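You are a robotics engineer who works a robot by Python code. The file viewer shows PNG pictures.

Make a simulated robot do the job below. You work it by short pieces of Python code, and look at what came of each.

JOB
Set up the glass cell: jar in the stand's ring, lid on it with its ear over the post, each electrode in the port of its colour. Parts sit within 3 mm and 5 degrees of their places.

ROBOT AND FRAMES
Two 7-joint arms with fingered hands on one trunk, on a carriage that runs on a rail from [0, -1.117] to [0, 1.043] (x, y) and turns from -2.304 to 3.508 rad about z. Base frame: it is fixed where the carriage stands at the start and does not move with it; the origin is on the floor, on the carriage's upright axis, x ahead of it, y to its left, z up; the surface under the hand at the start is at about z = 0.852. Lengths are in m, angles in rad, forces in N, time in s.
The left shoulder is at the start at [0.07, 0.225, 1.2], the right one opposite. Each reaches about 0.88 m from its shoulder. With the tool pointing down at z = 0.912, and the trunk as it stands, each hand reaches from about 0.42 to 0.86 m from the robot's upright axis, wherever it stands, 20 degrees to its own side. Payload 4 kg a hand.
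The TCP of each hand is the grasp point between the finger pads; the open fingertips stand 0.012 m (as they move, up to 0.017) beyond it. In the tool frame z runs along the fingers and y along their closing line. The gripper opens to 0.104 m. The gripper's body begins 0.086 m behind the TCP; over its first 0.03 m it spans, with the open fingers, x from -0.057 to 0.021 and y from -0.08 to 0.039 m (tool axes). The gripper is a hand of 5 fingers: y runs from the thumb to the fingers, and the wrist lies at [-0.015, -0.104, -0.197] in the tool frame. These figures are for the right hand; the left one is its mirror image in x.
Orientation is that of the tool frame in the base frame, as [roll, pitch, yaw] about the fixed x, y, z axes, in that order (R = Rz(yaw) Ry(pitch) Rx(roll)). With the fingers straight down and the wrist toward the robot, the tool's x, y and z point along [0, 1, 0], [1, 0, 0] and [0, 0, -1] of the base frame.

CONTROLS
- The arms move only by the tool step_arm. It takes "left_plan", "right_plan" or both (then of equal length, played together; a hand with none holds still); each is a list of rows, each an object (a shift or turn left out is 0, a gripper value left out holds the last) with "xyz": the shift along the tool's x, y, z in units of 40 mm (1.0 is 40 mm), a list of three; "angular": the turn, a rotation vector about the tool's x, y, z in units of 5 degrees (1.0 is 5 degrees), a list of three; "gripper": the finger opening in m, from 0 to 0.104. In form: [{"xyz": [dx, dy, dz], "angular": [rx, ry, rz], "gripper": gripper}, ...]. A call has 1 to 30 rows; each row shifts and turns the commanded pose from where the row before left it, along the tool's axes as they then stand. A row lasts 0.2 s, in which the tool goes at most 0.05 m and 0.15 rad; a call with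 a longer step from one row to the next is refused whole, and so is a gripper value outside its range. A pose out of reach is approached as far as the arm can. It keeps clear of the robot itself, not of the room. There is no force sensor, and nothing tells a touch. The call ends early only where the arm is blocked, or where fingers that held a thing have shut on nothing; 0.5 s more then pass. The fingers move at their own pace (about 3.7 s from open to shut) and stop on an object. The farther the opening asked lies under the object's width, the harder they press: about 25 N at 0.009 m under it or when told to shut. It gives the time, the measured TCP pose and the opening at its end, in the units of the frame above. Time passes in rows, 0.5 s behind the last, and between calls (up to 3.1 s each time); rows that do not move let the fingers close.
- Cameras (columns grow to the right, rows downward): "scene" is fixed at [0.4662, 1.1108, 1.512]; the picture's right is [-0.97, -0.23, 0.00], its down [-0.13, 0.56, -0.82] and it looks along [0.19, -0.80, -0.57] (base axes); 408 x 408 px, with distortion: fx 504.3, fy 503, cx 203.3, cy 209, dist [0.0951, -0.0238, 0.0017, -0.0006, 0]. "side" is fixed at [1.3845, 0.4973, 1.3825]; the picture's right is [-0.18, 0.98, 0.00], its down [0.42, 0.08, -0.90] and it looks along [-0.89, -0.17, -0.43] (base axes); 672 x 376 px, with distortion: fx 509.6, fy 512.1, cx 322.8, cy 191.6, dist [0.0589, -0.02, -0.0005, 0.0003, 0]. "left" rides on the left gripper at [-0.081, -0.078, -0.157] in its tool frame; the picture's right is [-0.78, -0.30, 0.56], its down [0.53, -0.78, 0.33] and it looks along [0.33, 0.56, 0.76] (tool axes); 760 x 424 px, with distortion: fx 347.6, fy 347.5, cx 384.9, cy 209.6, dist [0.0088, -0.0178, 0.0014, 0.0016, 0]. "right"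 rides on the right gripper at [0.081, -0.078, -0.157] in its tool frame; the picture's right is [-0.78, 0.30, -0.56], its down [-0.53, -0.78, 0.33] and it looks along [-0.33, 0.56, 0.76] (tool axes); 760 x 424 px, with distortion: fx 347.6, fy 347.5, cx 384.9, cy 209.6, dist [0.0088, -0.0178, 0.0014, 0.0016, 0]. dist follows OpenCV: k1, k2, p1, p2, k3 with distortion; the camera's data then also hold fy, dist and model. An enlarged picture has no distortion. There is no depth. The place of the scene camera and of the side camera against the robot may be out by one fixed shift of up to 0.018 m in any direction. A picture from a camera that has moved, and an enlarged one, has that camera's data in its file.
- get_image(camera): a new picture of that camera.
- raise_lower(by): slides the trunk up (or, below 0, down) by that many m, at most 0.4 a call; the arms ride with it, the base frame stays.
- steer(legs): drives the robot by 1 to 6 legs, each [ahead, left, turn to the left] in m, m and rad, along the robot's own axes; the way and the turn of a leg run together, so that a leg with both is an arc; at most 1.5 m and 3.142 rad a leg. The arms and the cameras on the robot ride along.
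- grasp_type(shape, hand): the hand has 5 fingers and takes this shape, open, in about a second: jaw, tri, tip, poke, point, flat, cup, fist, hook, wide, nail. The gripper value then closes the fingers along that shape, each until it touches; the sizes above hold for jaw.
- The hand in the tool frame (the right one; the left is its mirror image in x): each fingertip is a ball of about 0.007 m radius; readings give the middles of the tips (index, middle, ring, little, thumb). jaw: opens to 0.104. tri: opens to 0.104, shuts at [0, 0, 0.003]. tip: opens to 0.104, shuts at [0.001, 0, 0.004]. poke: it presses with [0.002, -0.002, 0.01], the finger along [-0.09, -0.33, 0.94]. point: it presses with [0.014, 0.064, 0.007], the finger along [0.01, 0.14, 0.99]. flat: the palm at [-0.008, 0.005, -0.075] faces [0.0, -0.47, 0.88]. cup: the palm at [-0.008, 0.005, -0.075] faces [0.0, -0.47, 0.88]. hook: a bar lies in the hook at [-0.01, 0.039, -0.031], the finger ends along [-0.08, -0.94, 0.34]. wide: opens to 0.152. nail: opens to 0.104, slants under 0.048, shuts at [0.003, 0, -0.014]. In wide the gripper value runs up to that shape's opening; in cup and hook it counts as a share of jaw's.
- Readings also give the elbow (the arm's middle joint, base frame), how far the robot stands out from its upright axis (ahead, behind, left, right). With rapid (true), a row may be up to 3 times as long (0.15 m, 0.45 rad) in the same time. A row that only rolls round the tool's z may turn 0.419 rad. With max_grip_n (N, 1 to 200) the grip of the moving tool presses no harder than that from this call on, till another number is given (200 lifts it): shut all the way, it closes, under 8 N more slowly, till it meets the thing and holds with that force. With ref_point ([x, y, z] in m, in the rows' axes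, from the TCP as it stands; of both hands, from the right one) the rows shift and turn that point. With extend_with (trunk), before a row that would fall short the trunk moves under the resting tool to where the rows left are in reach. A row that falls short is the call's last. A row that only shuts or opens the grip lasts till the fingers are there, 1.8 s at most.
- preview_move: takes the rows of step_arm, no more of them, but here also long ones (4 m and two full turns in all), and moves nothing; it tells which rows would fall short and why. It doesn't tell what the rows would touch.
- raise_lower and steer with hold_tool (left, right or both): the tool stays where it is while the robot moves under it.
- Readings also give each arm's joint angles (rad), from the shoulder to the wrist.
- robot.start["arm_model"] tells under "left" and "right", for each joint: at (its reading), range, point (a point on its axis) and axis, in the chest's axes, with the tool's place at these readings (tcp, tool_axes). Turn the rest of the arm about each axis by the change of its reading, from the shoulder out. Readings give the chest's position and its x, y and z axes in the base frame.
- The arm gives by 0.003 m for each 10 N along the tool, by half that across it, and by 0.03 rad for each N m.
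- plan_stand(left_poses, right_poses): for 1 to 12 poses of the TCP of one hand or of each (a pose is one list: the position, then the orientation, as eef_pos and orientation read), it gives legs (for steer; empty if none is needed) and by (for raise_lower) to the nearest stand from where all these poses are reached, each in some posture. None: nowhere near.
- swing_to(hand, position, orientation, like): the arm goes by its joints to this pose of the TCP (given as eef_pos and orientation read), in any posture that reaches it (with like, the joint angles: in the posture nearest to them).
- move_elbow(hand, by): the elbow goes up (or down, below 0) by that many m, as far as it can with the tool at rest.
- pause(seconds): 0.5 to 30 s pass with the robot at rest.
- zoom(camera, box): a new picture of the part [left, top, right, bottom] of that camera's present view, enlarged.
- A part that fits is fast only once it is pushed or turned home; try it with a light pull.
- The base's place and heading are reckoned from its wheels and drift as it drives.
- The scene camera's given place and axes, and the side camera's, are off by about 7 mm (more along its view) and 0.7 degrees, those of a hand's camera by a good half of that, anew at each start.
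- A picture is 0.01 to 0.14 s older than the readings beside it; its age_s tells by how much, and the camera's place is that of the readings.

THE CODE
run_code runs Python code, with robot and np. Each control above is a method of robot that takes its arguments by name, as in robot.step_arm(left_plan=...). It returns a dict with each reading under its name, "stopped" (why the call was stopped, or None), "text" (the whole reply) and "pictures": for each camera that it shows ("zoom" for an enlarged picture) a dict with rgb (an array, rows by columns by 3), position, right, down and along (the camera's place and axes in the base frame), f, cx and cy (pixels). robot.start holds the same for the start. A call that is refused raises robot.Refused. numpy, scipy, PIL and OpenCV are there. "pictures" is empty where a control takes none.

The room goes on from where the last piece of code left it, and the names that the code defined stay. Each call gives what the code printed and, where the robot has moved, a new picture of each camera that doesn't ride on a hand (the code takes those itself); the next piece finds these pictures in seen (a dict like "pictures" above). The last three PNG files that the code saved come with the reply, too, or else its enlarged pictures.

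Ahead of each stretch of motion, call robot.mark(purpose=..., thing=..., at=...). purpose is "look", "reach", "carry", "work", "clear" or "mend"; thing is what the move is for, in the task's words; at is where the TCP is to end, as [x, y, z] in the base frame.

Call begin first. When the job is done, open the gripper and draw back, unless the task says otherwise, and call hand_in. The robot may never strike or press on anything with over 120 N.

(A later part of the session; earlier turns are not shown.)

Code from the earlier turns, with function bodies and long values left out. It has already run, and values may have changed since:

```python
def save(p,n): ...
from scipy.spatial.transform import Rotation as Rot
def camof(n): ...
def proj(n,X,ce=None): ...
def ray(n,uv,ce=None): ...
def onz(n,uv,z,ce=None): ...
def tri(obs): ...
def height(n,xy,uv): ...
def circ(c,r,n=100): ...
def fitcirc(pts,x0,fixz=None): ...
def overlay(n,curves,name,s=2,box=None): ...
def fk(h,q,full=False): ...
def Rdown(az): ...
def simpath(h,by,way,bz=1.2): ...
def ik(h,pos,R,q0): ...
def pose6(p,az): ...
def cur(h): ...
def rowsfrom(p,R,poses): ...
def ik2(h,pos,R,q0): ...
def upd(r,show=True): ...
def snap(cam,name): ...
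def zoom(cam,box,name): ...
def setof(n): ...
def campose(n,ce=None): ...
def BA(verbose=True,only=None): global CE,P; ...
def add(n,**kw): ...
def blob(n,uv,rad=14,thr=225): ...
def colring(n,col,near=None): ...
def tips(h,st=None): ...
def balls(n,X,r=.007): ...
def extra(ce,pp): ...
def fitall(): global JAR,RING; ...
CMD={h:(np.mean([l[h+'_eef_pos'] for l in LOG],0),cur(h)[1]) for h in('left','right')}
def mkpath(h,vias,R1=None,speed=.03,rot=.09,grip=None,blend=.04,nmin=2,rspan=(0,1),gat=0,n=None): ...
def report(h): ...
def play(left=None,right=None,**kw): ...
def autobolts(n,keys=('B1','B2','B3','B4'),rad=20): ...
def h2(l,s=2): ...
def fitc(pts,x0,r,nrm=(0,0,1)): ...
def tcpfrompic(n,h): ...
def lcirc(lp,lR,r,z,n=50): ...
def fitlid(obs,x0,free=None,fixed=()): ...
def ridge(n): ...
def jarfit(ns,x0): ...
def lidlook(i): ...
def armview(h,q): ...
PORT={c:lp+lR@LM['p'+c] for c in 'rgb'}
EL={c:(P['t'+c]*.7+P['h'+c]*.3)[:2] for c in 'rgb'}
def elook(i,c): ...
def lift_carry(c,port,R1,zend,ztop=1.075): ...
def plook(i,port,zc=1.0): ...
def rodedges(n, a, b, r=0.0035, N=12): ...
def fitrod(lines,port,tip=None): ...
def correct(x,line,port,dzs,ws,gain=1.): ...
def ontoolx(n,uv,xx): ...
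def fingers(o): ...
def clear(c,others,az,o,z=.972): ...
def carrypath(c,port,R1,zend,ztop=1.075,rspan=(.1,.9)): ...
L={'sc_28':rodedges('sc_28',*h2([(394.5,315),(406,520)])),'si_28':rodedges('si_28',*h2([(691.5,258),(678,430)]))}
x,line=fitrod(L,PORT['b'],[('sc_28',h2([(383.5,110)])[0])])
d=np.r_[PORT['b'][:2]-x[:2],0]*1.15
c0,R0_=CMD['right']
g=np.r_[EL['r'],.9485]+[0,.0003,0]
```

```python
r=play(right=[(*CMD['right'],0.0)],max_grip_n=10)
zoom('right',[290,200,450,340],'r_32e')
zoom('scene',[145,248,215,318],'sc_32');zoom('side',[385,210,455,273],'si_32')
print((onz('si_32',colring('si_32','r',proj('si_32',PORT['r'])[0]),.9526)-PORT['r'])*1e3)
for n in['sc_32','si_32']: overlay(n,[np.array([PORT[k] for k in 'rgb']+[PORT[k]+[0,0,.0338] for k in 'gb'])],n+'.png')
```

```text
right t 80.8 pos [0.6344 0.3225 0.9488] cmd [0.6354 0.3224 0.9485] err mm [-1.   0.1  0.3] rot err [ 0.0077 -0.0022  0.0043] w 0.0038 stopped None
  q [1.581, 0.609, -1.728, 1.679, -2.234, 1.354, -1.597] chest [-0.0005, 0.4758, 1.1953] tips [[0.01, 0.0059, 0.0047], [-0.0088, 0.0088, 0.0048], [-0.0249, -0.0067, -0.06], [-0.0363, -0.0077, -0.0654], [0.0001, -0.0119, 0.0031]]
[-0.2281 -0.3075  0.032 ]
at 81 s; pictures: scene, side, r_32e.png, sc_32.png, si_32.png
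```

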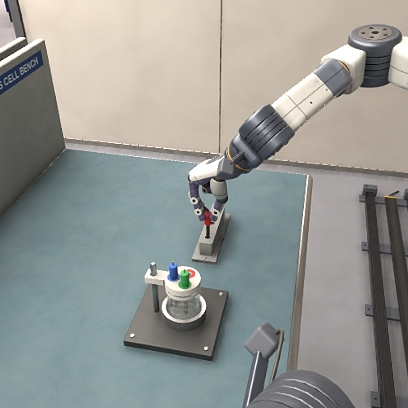

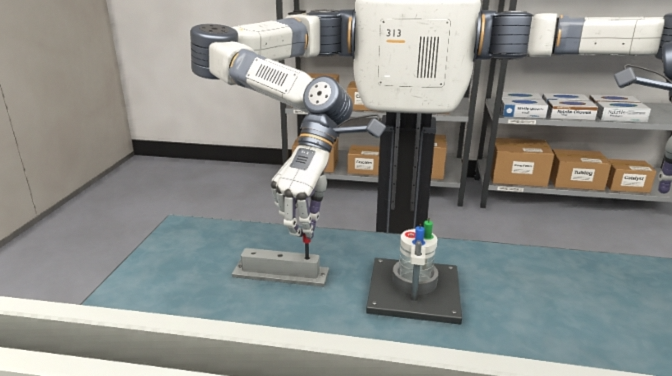

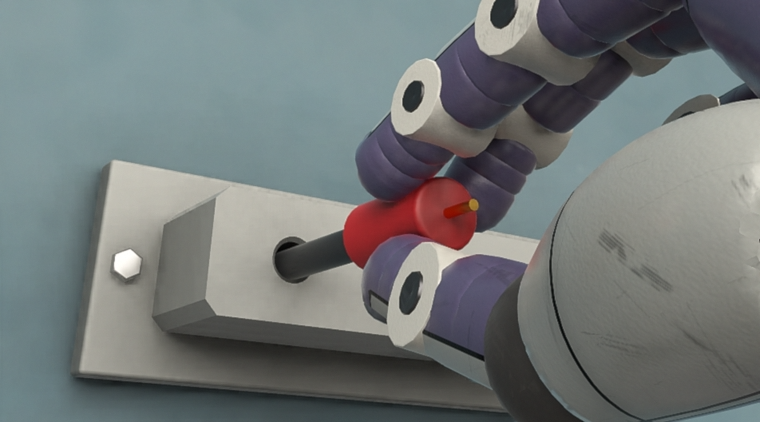

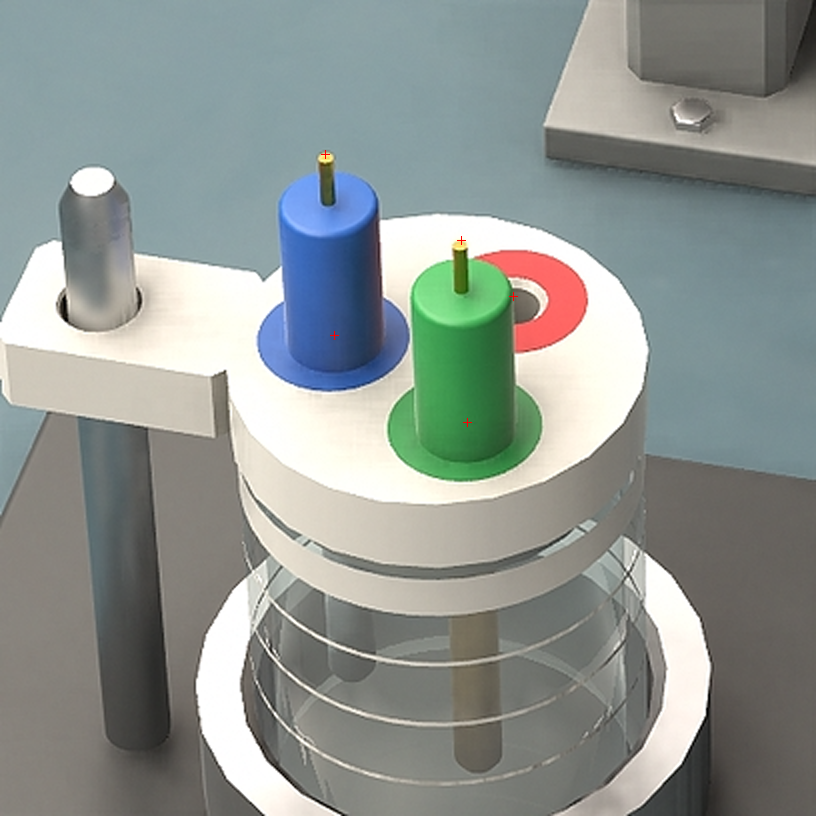

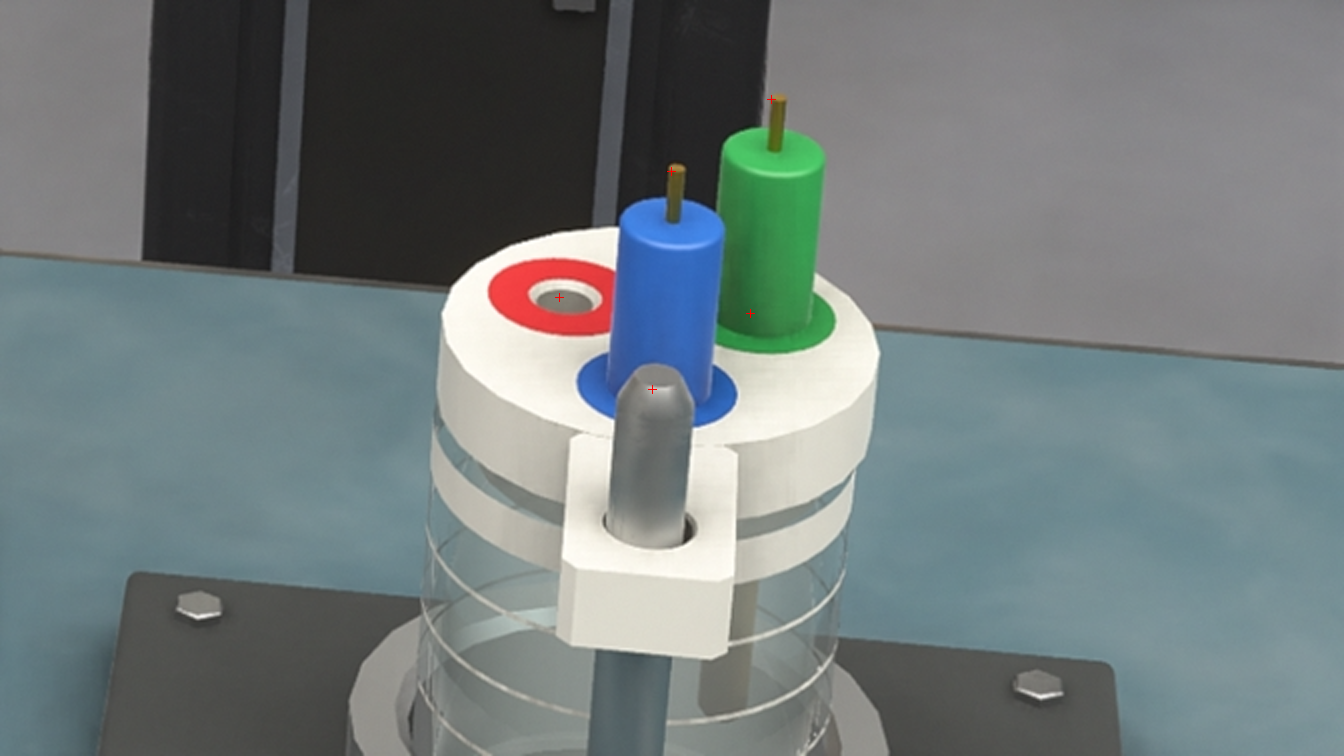

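```python
pr=tri([('si_32',h2([(565,296.5)])[0]),('sc_32',h2([(512,301)])[0])]);print(pr,PORT['r']);d=np.r_[pr[:2]-PORT['r'][:2],0]
for k in PORT: PORT[k]=PORT[k]+d
robot.mark(purpose='carry',thing='red electrode',at=[*map(float,PORT['r'][:2]),.976])
r=play(right=carrypath(CMD['right'][0]+[.0008,-.0003,0],PORT['r']+[.001,-.0008,0],Rdown(-45),1.054,ztop=1.078))
for n in plook(33,PORT['r']): overlay(n,[np.array([PORT[k] for k in 'rgb'])],n+'.png')
```

```text
[0.6275 0.5005 0.9526] [0.6276 0.4995 0.9526]
right t 84.4 pos [0.628  0.5016 1.0532] cmd [0.6285 0.4997 1.054 ] err mm [-0.5  1.9 -0.8] rot err [ 0.0011 -0.0003  0.0006] w 0.0034 stopped None
  q [1.731, -0.009, -1.641, 1.182, -2.0, 1.806, -1.239] chest [-0.0004, 0.4755, 1.1954] tips [[0.0094, 0.0049, 0.0047], [-0.0088, 0.0088, 0.0048], [-0.0252, -0.0051, -0.0658], [-0.0373, -0.0061, -0.0707], [0.0, -0.0109, 0.0029]]
at 84 s; pictures: scene, side, sc_33.png, si_33.png, r_33e.png
```

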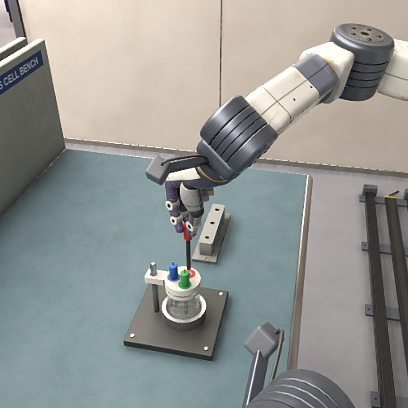

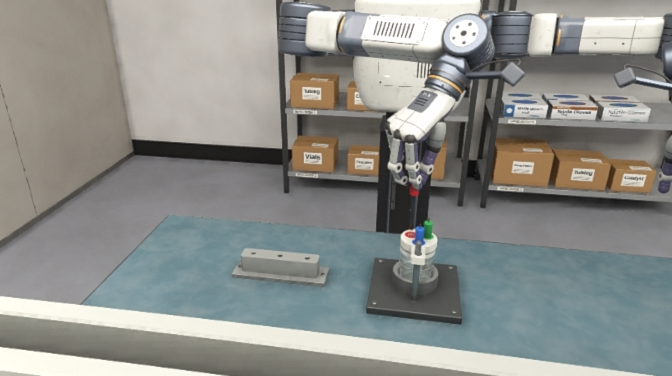

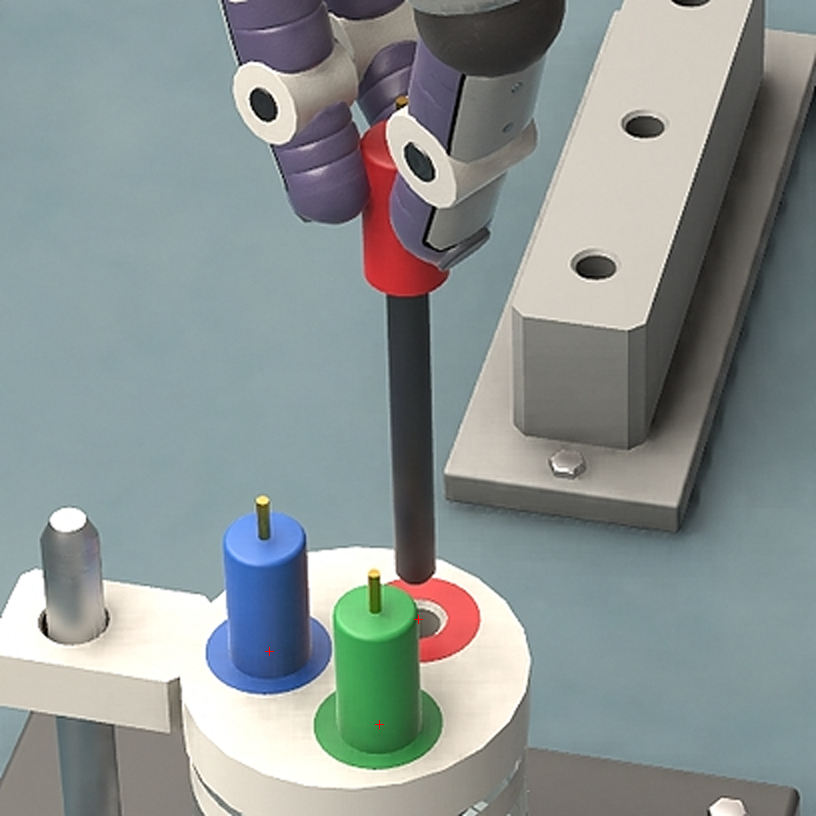

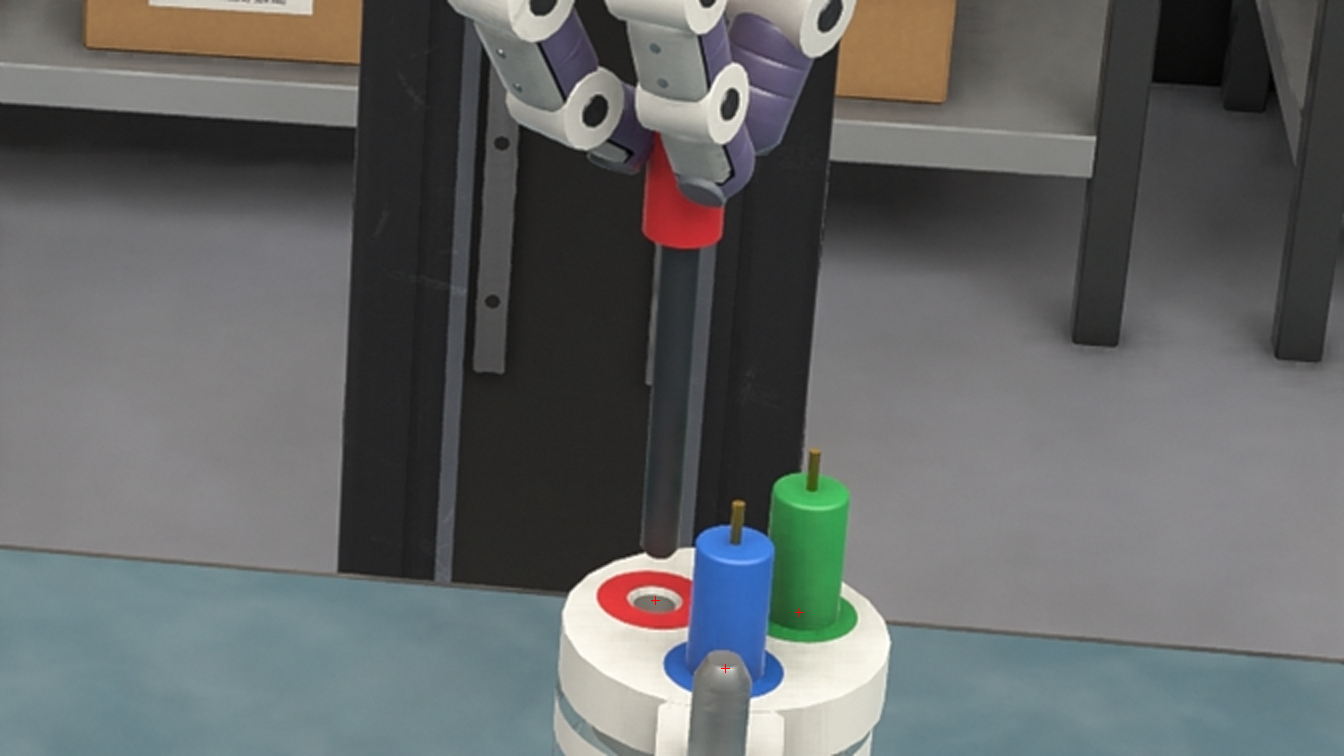

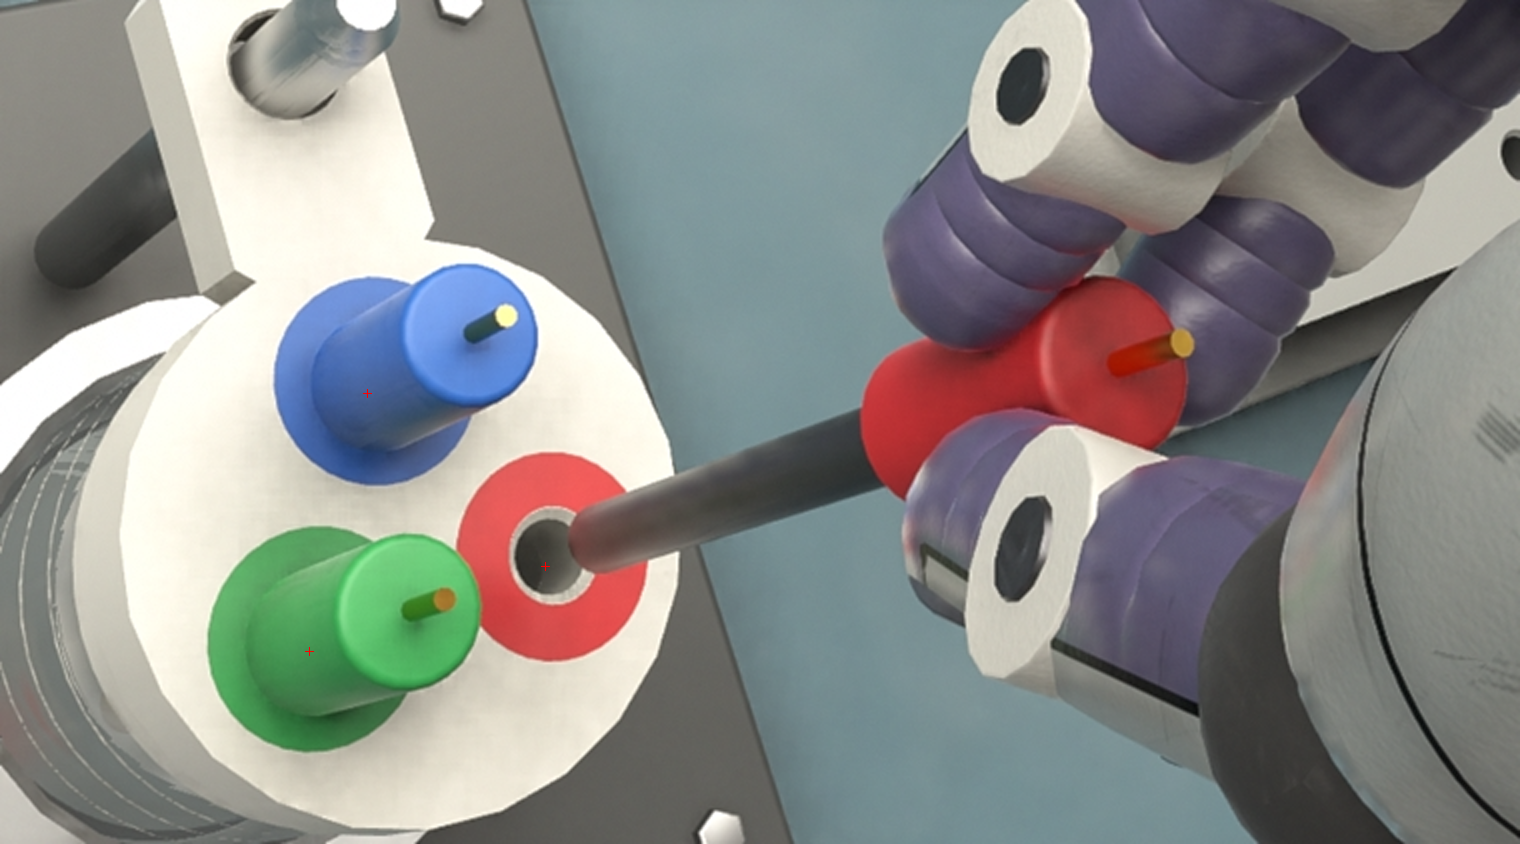

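```python
L={'sc_33':rodedges('sc_33',*h2([(407.5,305),(414.5,540)])),'si_33':h2([(680.5,255),(671,400),(661.5,535)])*4}
x,line=fitrod(L,PORT['r'],[('sc_33',h2([(403,101)])[0]),('si_33',h2([(660.5,552)])[0]),('sc_33',h2([(415.5,574)])[0])])
ax=line(1.05)
dip=tri([('sc_33',h2([(263,104)])[0]),('si_33',h2([(730,104)])[0])]);tip_=tri([('sc_33',h2([(419,160)])[0]),('si_33',h2([(829,12)])[0])])
p,R=cur('right');print('cap in tool',R.T@(ax-p),'dip',R.T@(dip-ax),'thumb ip',R.T@(tip_-ax))
pins={'b':tri([('sc_33',h2([(263,501)])[0]),('si_33',h2([(739,504)])[0])]),'g':tri([('sc_33',h2([(374,574)])[0]),('si_33',h2([(815,452)])[0])])}
for k in pins: print(k,pins[k],[(az,np.round(Rdown(az).T@(pins[k]-PORT['r'])*1e3,1)[:2]) for az in(-42,-45,-48)])
```

```text
at port level, off mm [0.0014 0.4016] slope [ 0.0047 -0.0107] rms 0.0908254512373955
 z 1.062399999999982
 z 0.9627999999999931
 z 0.9631999999999931
cap in tool [-0.0013  0.0013  0.0032] dip [ 0.0193  0.0102 -0.0135] thumb ip [ 0.01   -0.0225 -0.0194]
b [0.65   0.5136 0.9864] [(-42, array([24.8,  7.9])), (-45, array([25.2,  6.6])), (-48, array([25.5,  5.3]))]
g [0.6275 0.5271 0.9863] [(-42, array([ 19.7, -17.8])), (-45, array([ 18.8, -18.8])), (-48, array([ 17.8, -19.8]))]
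at 84 s; pictures: none, as the robot has not moved
```

```python
c0,R0_=CMD['right'];rv=np.array([x[3],-x[2],np.radians(-5)])
d=np.r_[PORT['r'][:2]-x[:2],0]-np.cross([x[3],-x[2],0],[0,0,-.1]);print(d)
r=play(right=[(c0+d*w-[0,0,dz],Rot.from_rotvec(rv*w).as_matrix()@R0_,None) for w,dz in zip([.35,.75,1,1],[.002,.0045,.0065,.008])])
for n in plook(34,PORT['r'],.99): overlay(n,[np.array([PORT[k] for k in 'rgb'])],n+'.png')
```

```text
[-0.0005  0.0007  0.    ]
right t 85.5 pos [0.6277 0.5005 1.044 ] cmd [0.628  0.5003 1.046 ] err mm [-0.3  0.2 -2. ] rot err [-0.0023  0.0036 -0.0041] w 0.0034 stopped None
  q [1.719, -0.04, -1.653, 1.136, -1.995, 1.847, -1.175] chest [-0.0004, 0.4758, 1.1953] tips [[0.0094, 0.0049, 0.0047], [-0.0088, 0.0088, 0.0048], [-0.0252, -0.0051, -0.0658], [-0.0373, -0.0061, -0.0707], [0.0, -0.0109, 0.0029]]
at 86 s; pictures: scene, side, sc_34.png, si_34.png, r_34e.png
```

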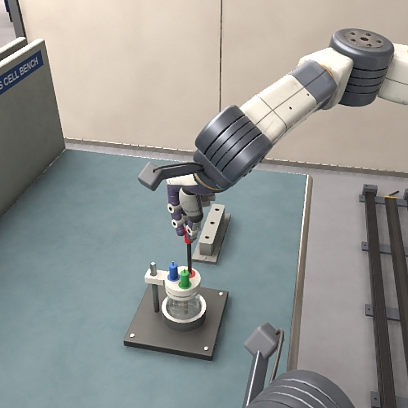

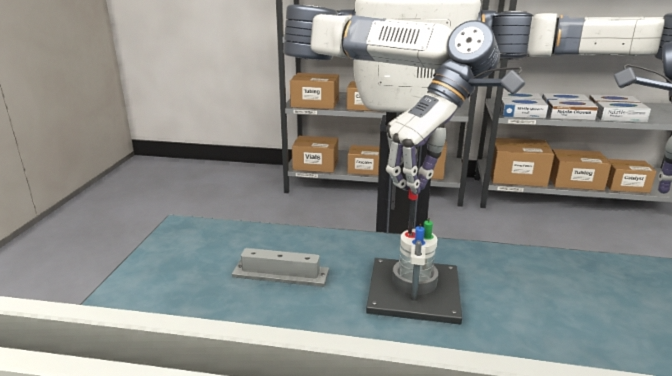

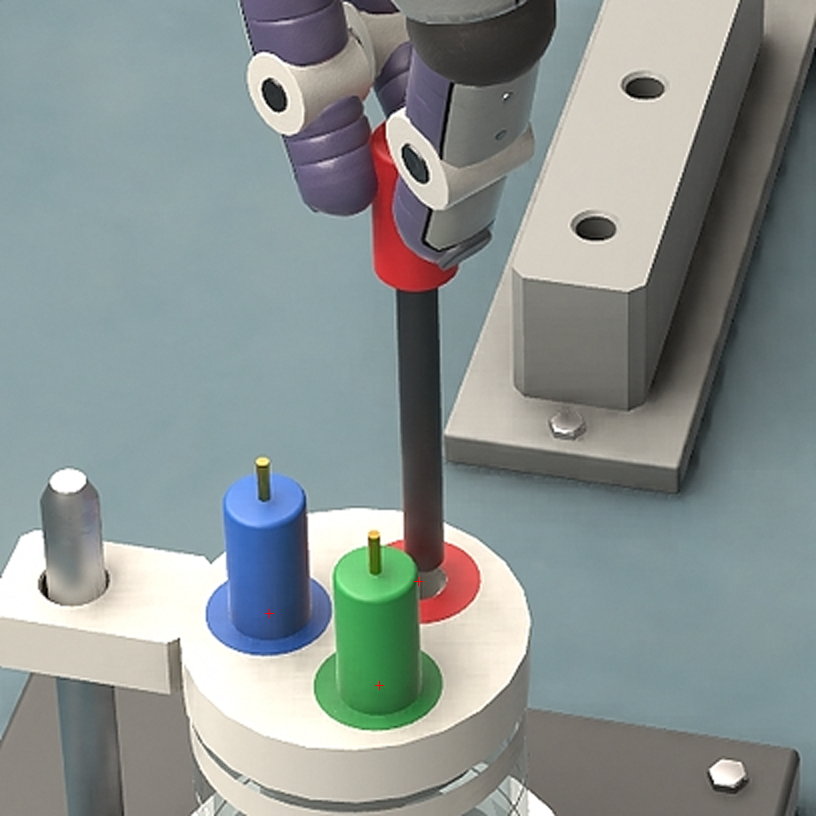

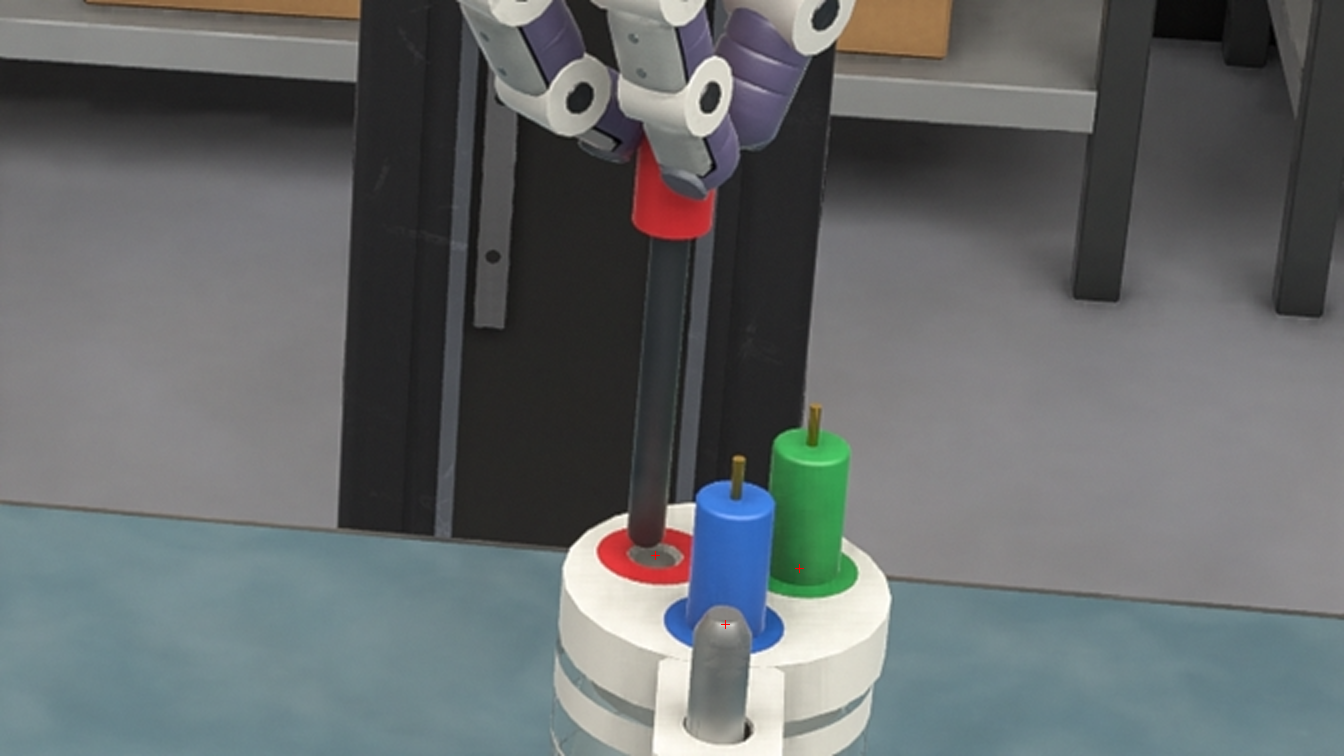

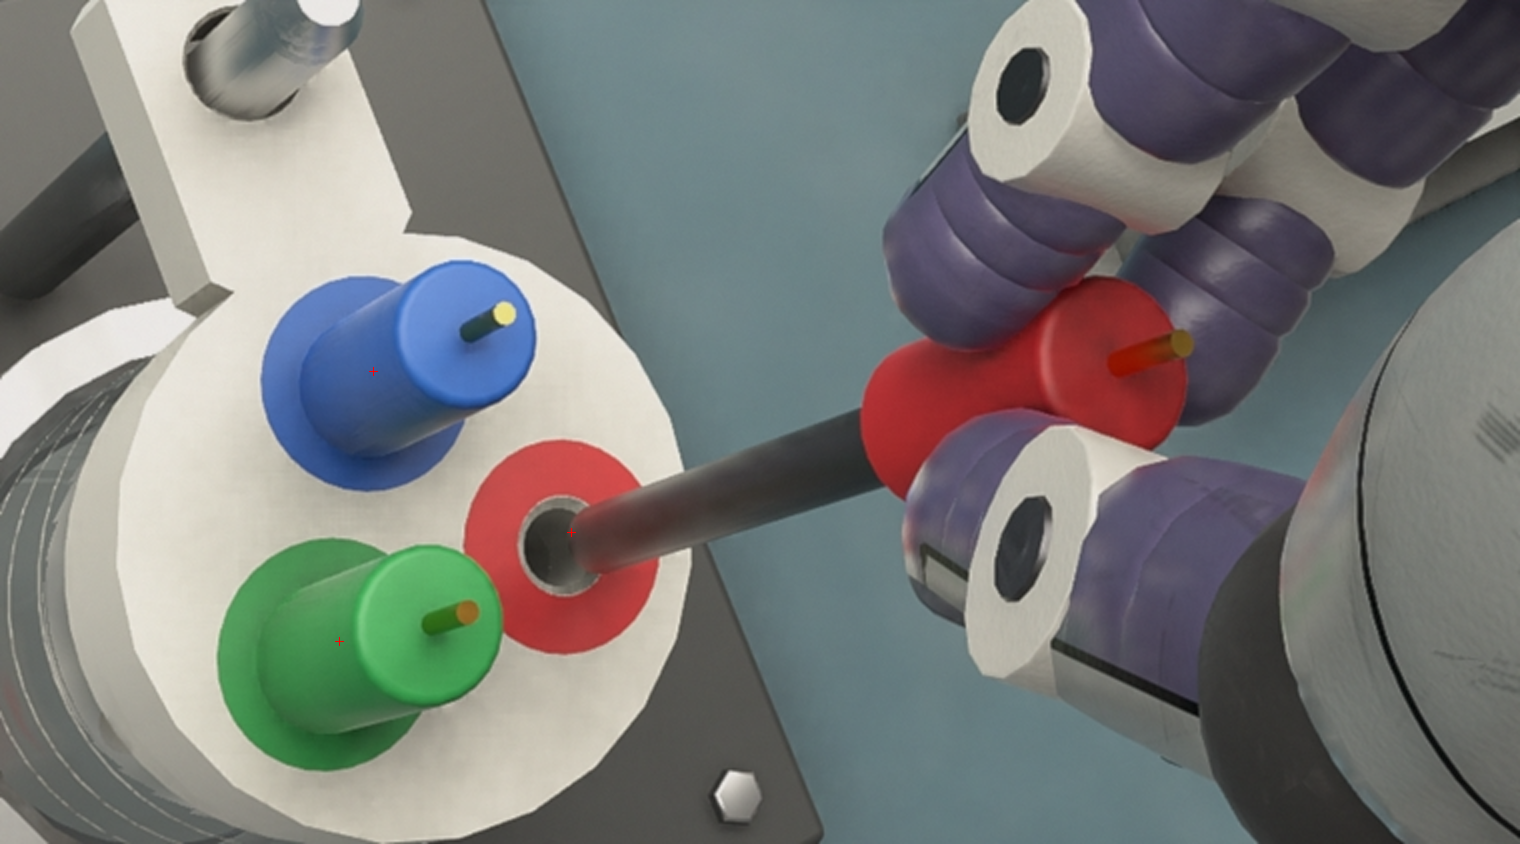

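```python
L={'sc_34':rodedges('sc_34',*h2([(417.5,300),(423,500)])),'si_34':h2([(670,245),(658.5,390),(647,525)])*4}
x,line=fitrod(L,PORT['r'],[('si_34',h2([(646,541)])[0])])
c0,R0_=CMD['right'];d=np.r_[PORT['r'][:2]-x[:2],0]*.85
r=play(right=[(c0+d-[0,0,dz],R0_,None) for dz in[0,.0005,.002,.005,.008]])
for n in plook(35,PORT['r'],.98): overlay(n,[np.array([PORT[k] for k in 'rgb'])],n+'.png')
```

```text
at port level, off mm [-0.7822 -1.9676] slope [0.0012 0.0027] rms 0.08255790144047256
 z 0.954999999999994
right t 86.8 pos [0.6301 0.5014 1.0397] cmd [0.6287 0.502  1.038 ] err mm [ 1.4 -0.6  1.7] rot err [-0.0009  0.0035 -0.0011] w 0.003 stopped None
  q [1.709, -0.044, -1.66, 1.129, -2.002, 1.834, -1.173] chest [-0.0005, 0.4758, 1.1953] tips [[0.0099, 0.0059, 0.0046], [-0.0088, 0.0088, 0.0048], [-0.0252, -0.0051, -0.0658], [-0.0373, -0.0061, -0.0707], [0.0, -0.0109, 0.0029]]
at 87 s; pictures: scene, side, sc_35.png, si_35.png, r_35e.png
```

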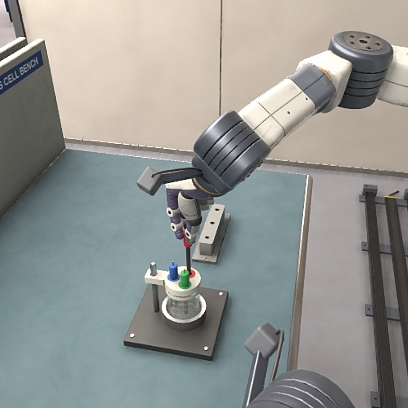

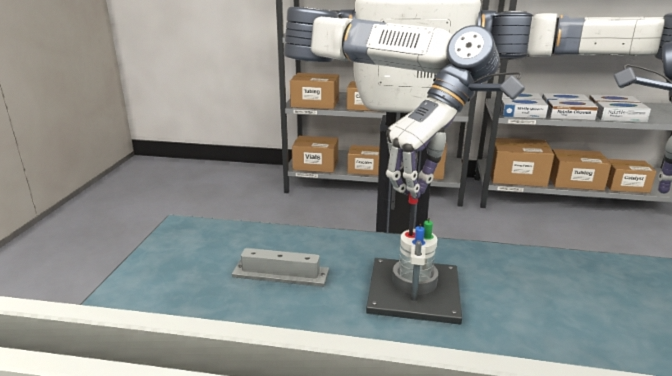

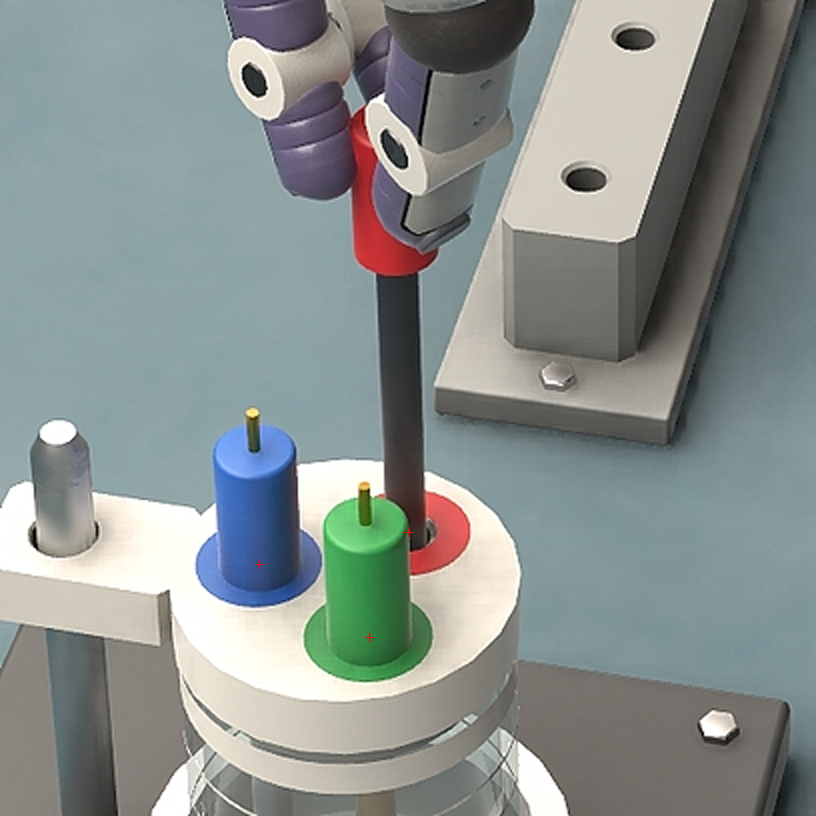

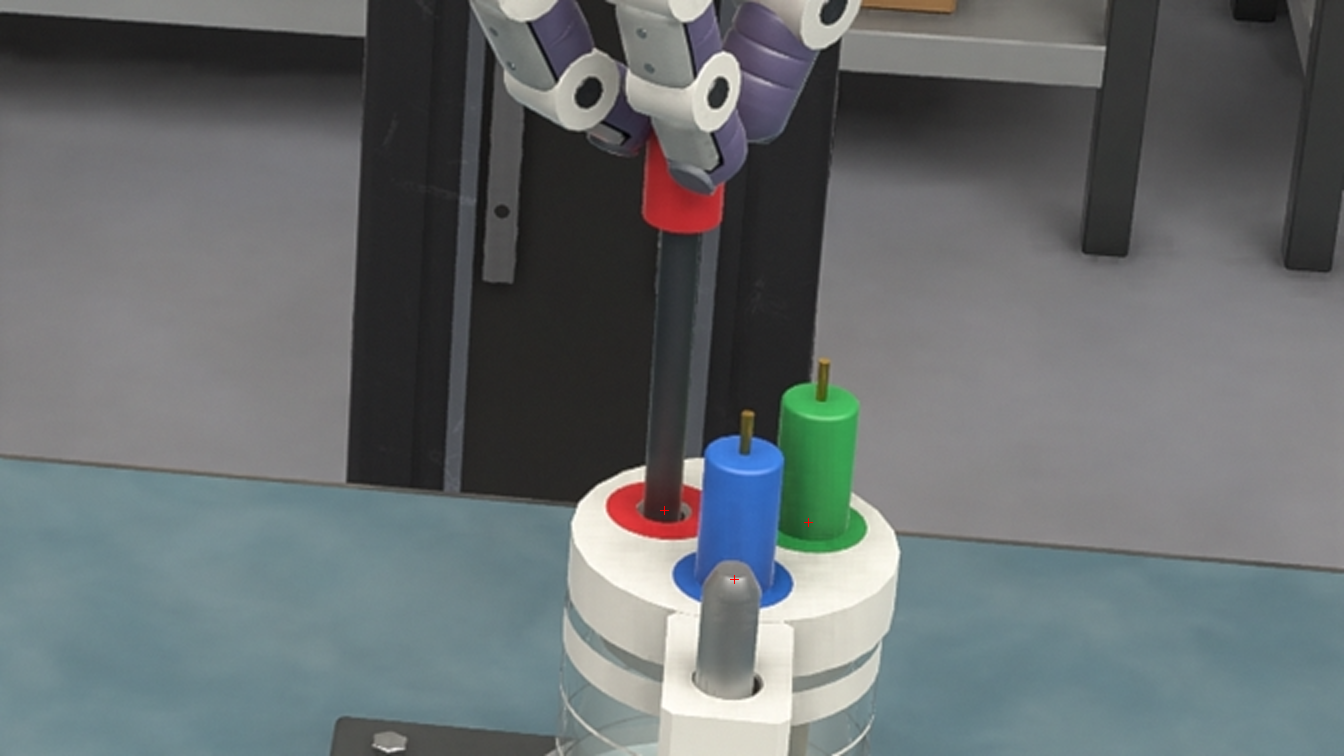

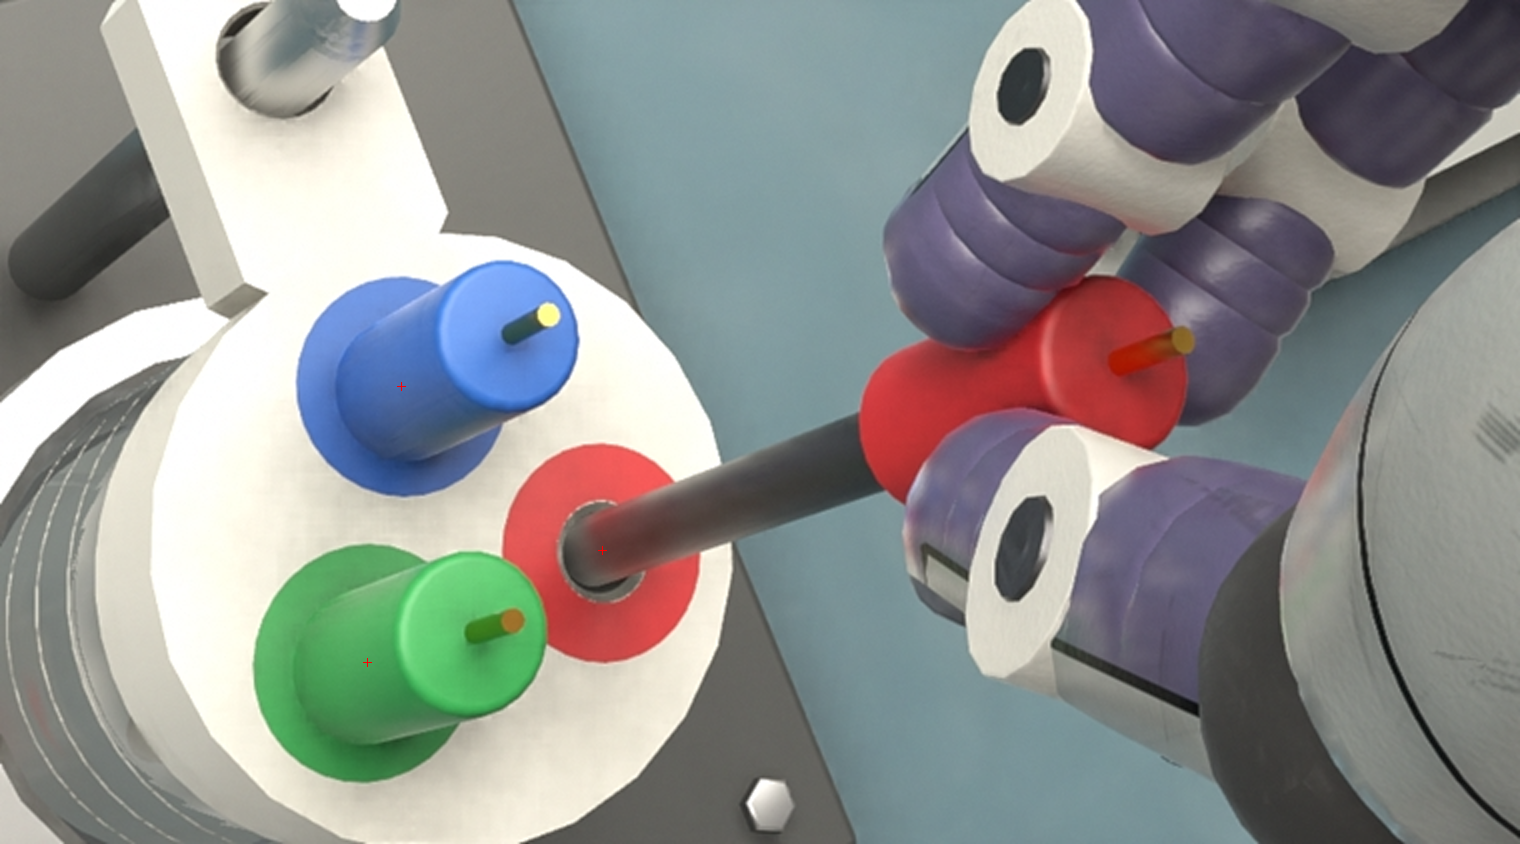

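```python
c0,R0_=CMD['right'];d=np.array([-.0009,-.0007,0])
r=play(right=[(np.r_[(c0+d*w)[:2],z],R0_,None) for w,z in zip([.5,.7,.9,1,1,1,1],[1.034,1.028,1.02,1.011,1.003,.996,.992])])
for n in plook(36,PORT['r'],.97): overlay(n,[np.array([PORT[k] for k in 'rgb']+list(pins.values()))],n+'.png')
```

```text
right t 88.6 pos [0.6263 0.5013 0.992 ] cmd [0.6278 0.5013 0.992 ] err mm [-1.5  0.   0. ] rot err [-0.0025  0.0022 -0.0011] w 0.003 stopped None
  q [1.639, -0.042, -1.705, 1.147, -2.035, 1.784, -1.121] chest [-0.0004, 0.4758, 1.1954] tips [[0.0088, 0.006, 0.0043], [-0.0088, 0.0088, 0.0048], [-0.0252, -0.0051, -0.0658], [-0.0373, -0.0061, -0.0707], [-0.0013, -0.0109, 0.0033]]
at 89 s; pictures: scene, side, sc_36.png, si_36.png, r_36e.png
```

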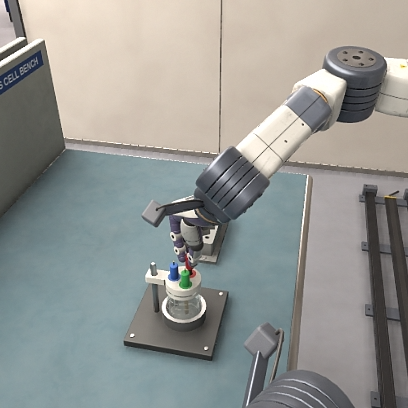

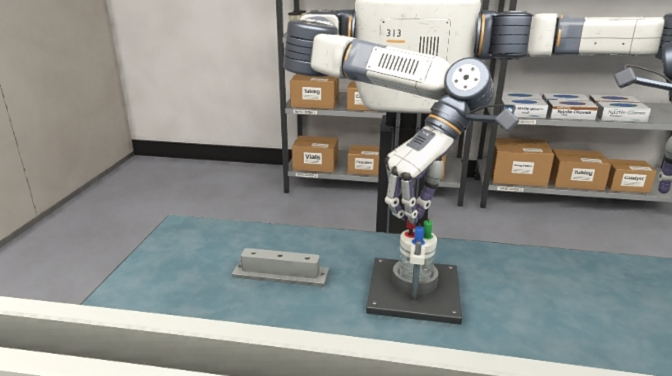

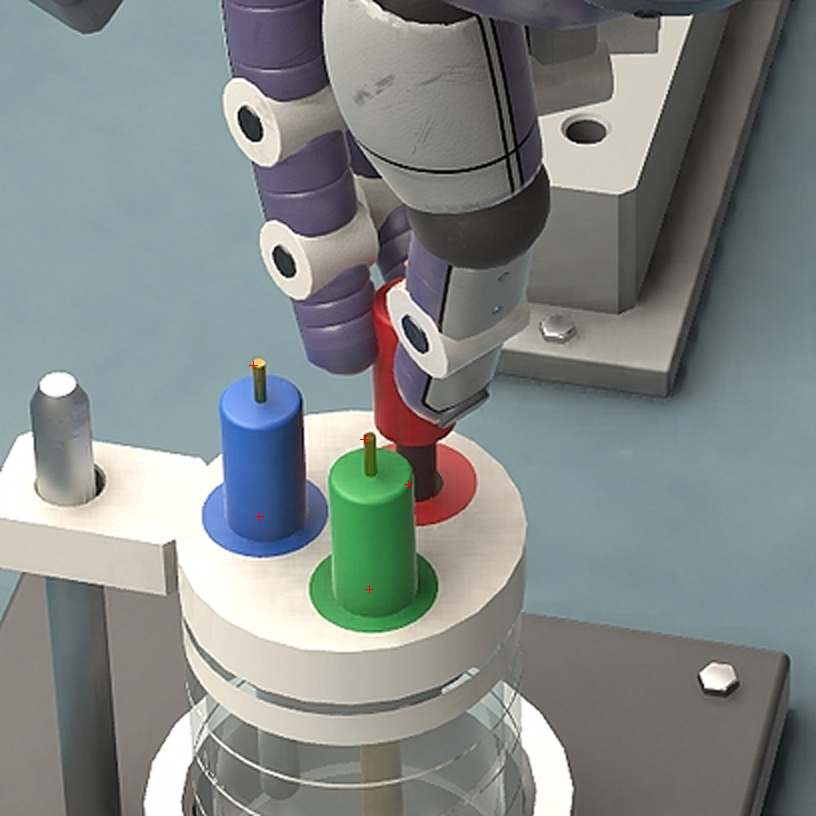

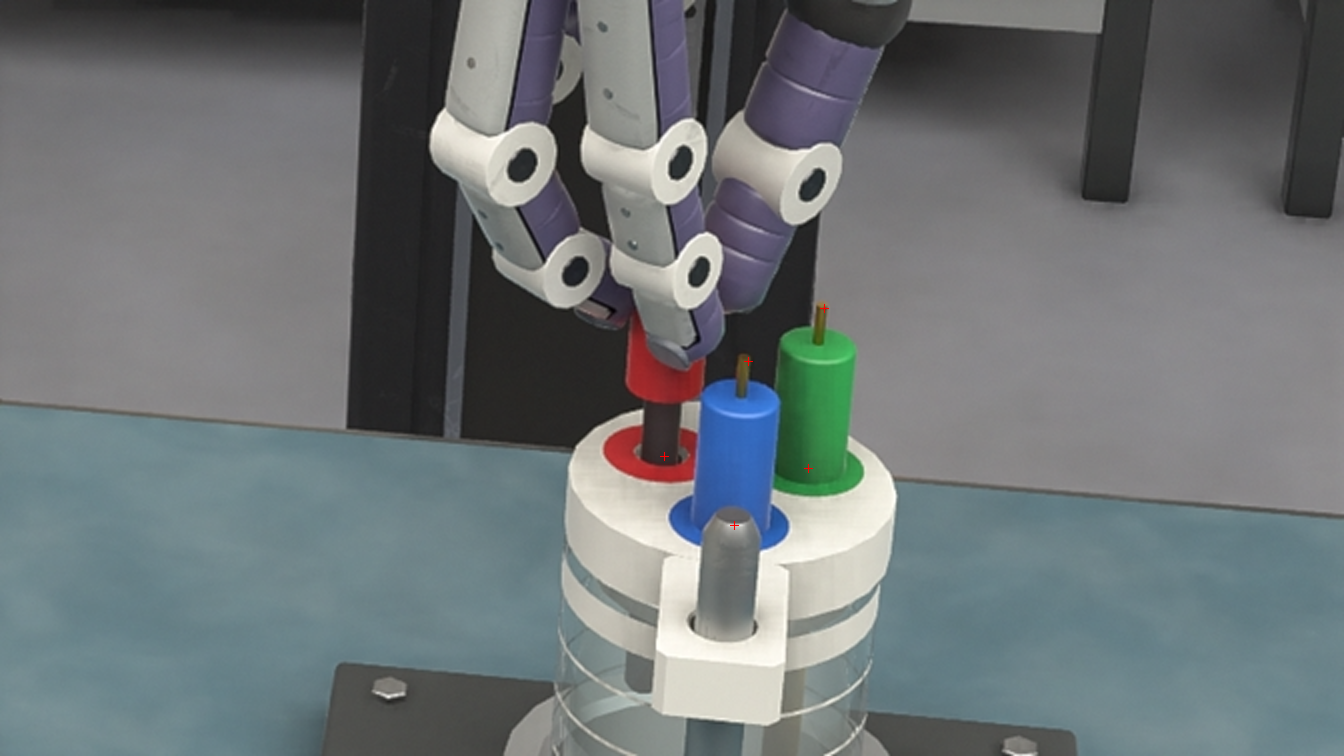

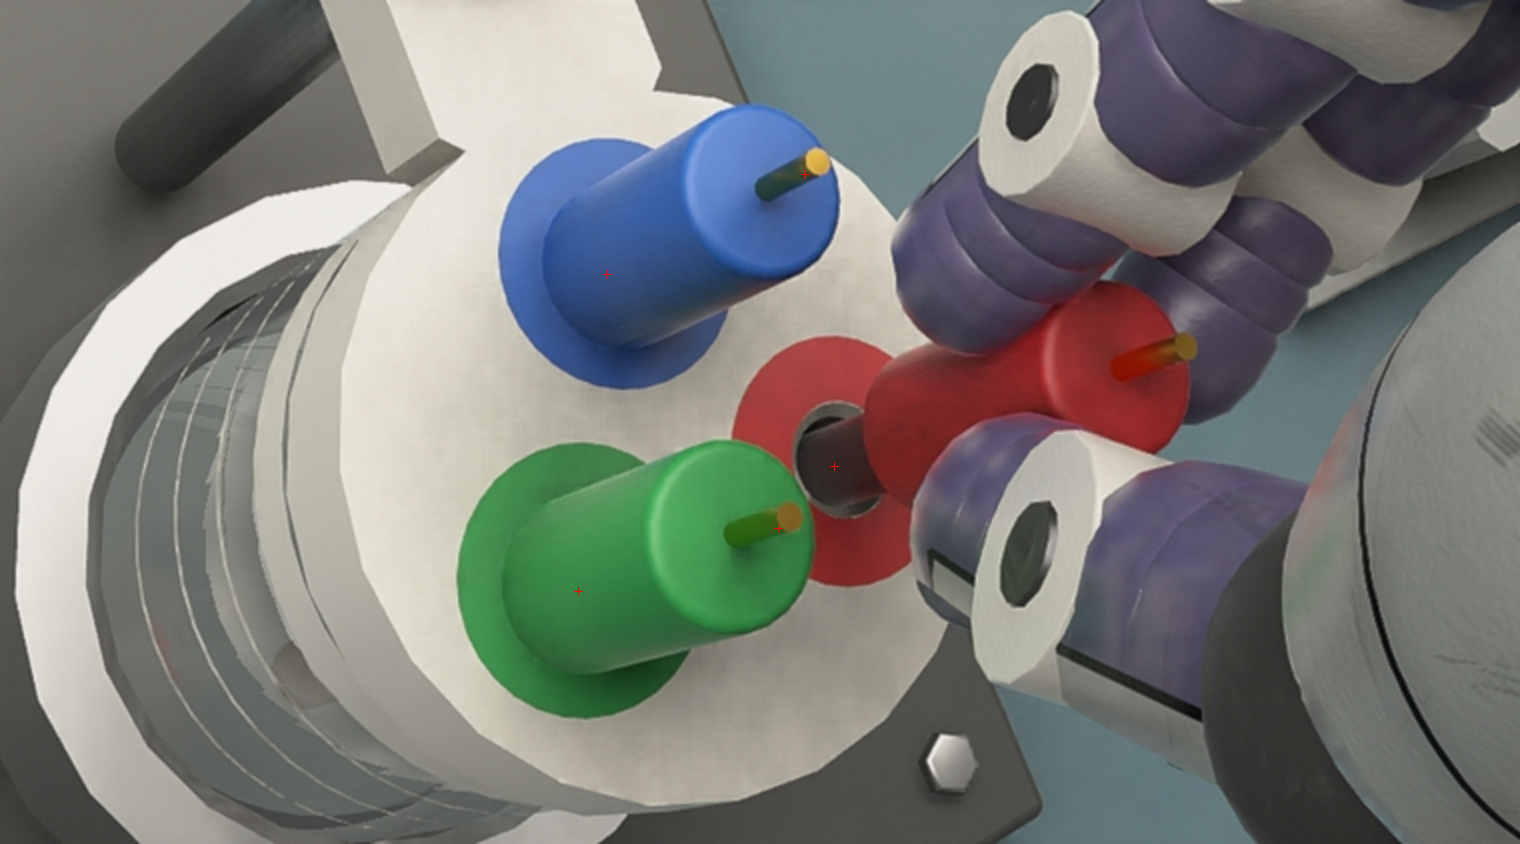

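```python
c0,R0_=CMD['right'];d=np.array([.0008,0,0])
r=play(right=[(np.r_[(c0+d*w)[:2],z],R0_,None) for w,z in zip([.6,1,1,1],[.988,.983,.979,.9765])])
for n in plook(37,PORT['r'],.96): overlay(n,[np.array([PORT[k] for k in 'rgb']+list(pins.values()))],n+'.png')
```

```text
right t 89.8 pos [0.6283 0.5031 0.9782] cmd [0.6286 0.5013 0.9765] err mm [-0.3  1.8  1.7] rot err [-0.0025  0.0022 -0.0011] w 0.003 stopped None
  q [1.618, -0.049, -1.721, 1.134, -2.046, 1.765, -1.114] chest [-0.0005, 0.4758, 1.1954] tips [[0.0088, 0.006, 0.0043], [-0.0088, 0.0088, 0.0048], [-0.0252, -0.0051, -0.0658], [-0.0373, -0.0061, -0.0707], [-0.0013, -0.0109, 0.0033]]
at 90 s; pictures: scene, side, sc_37.png, si_37.png, r_37e.png
```

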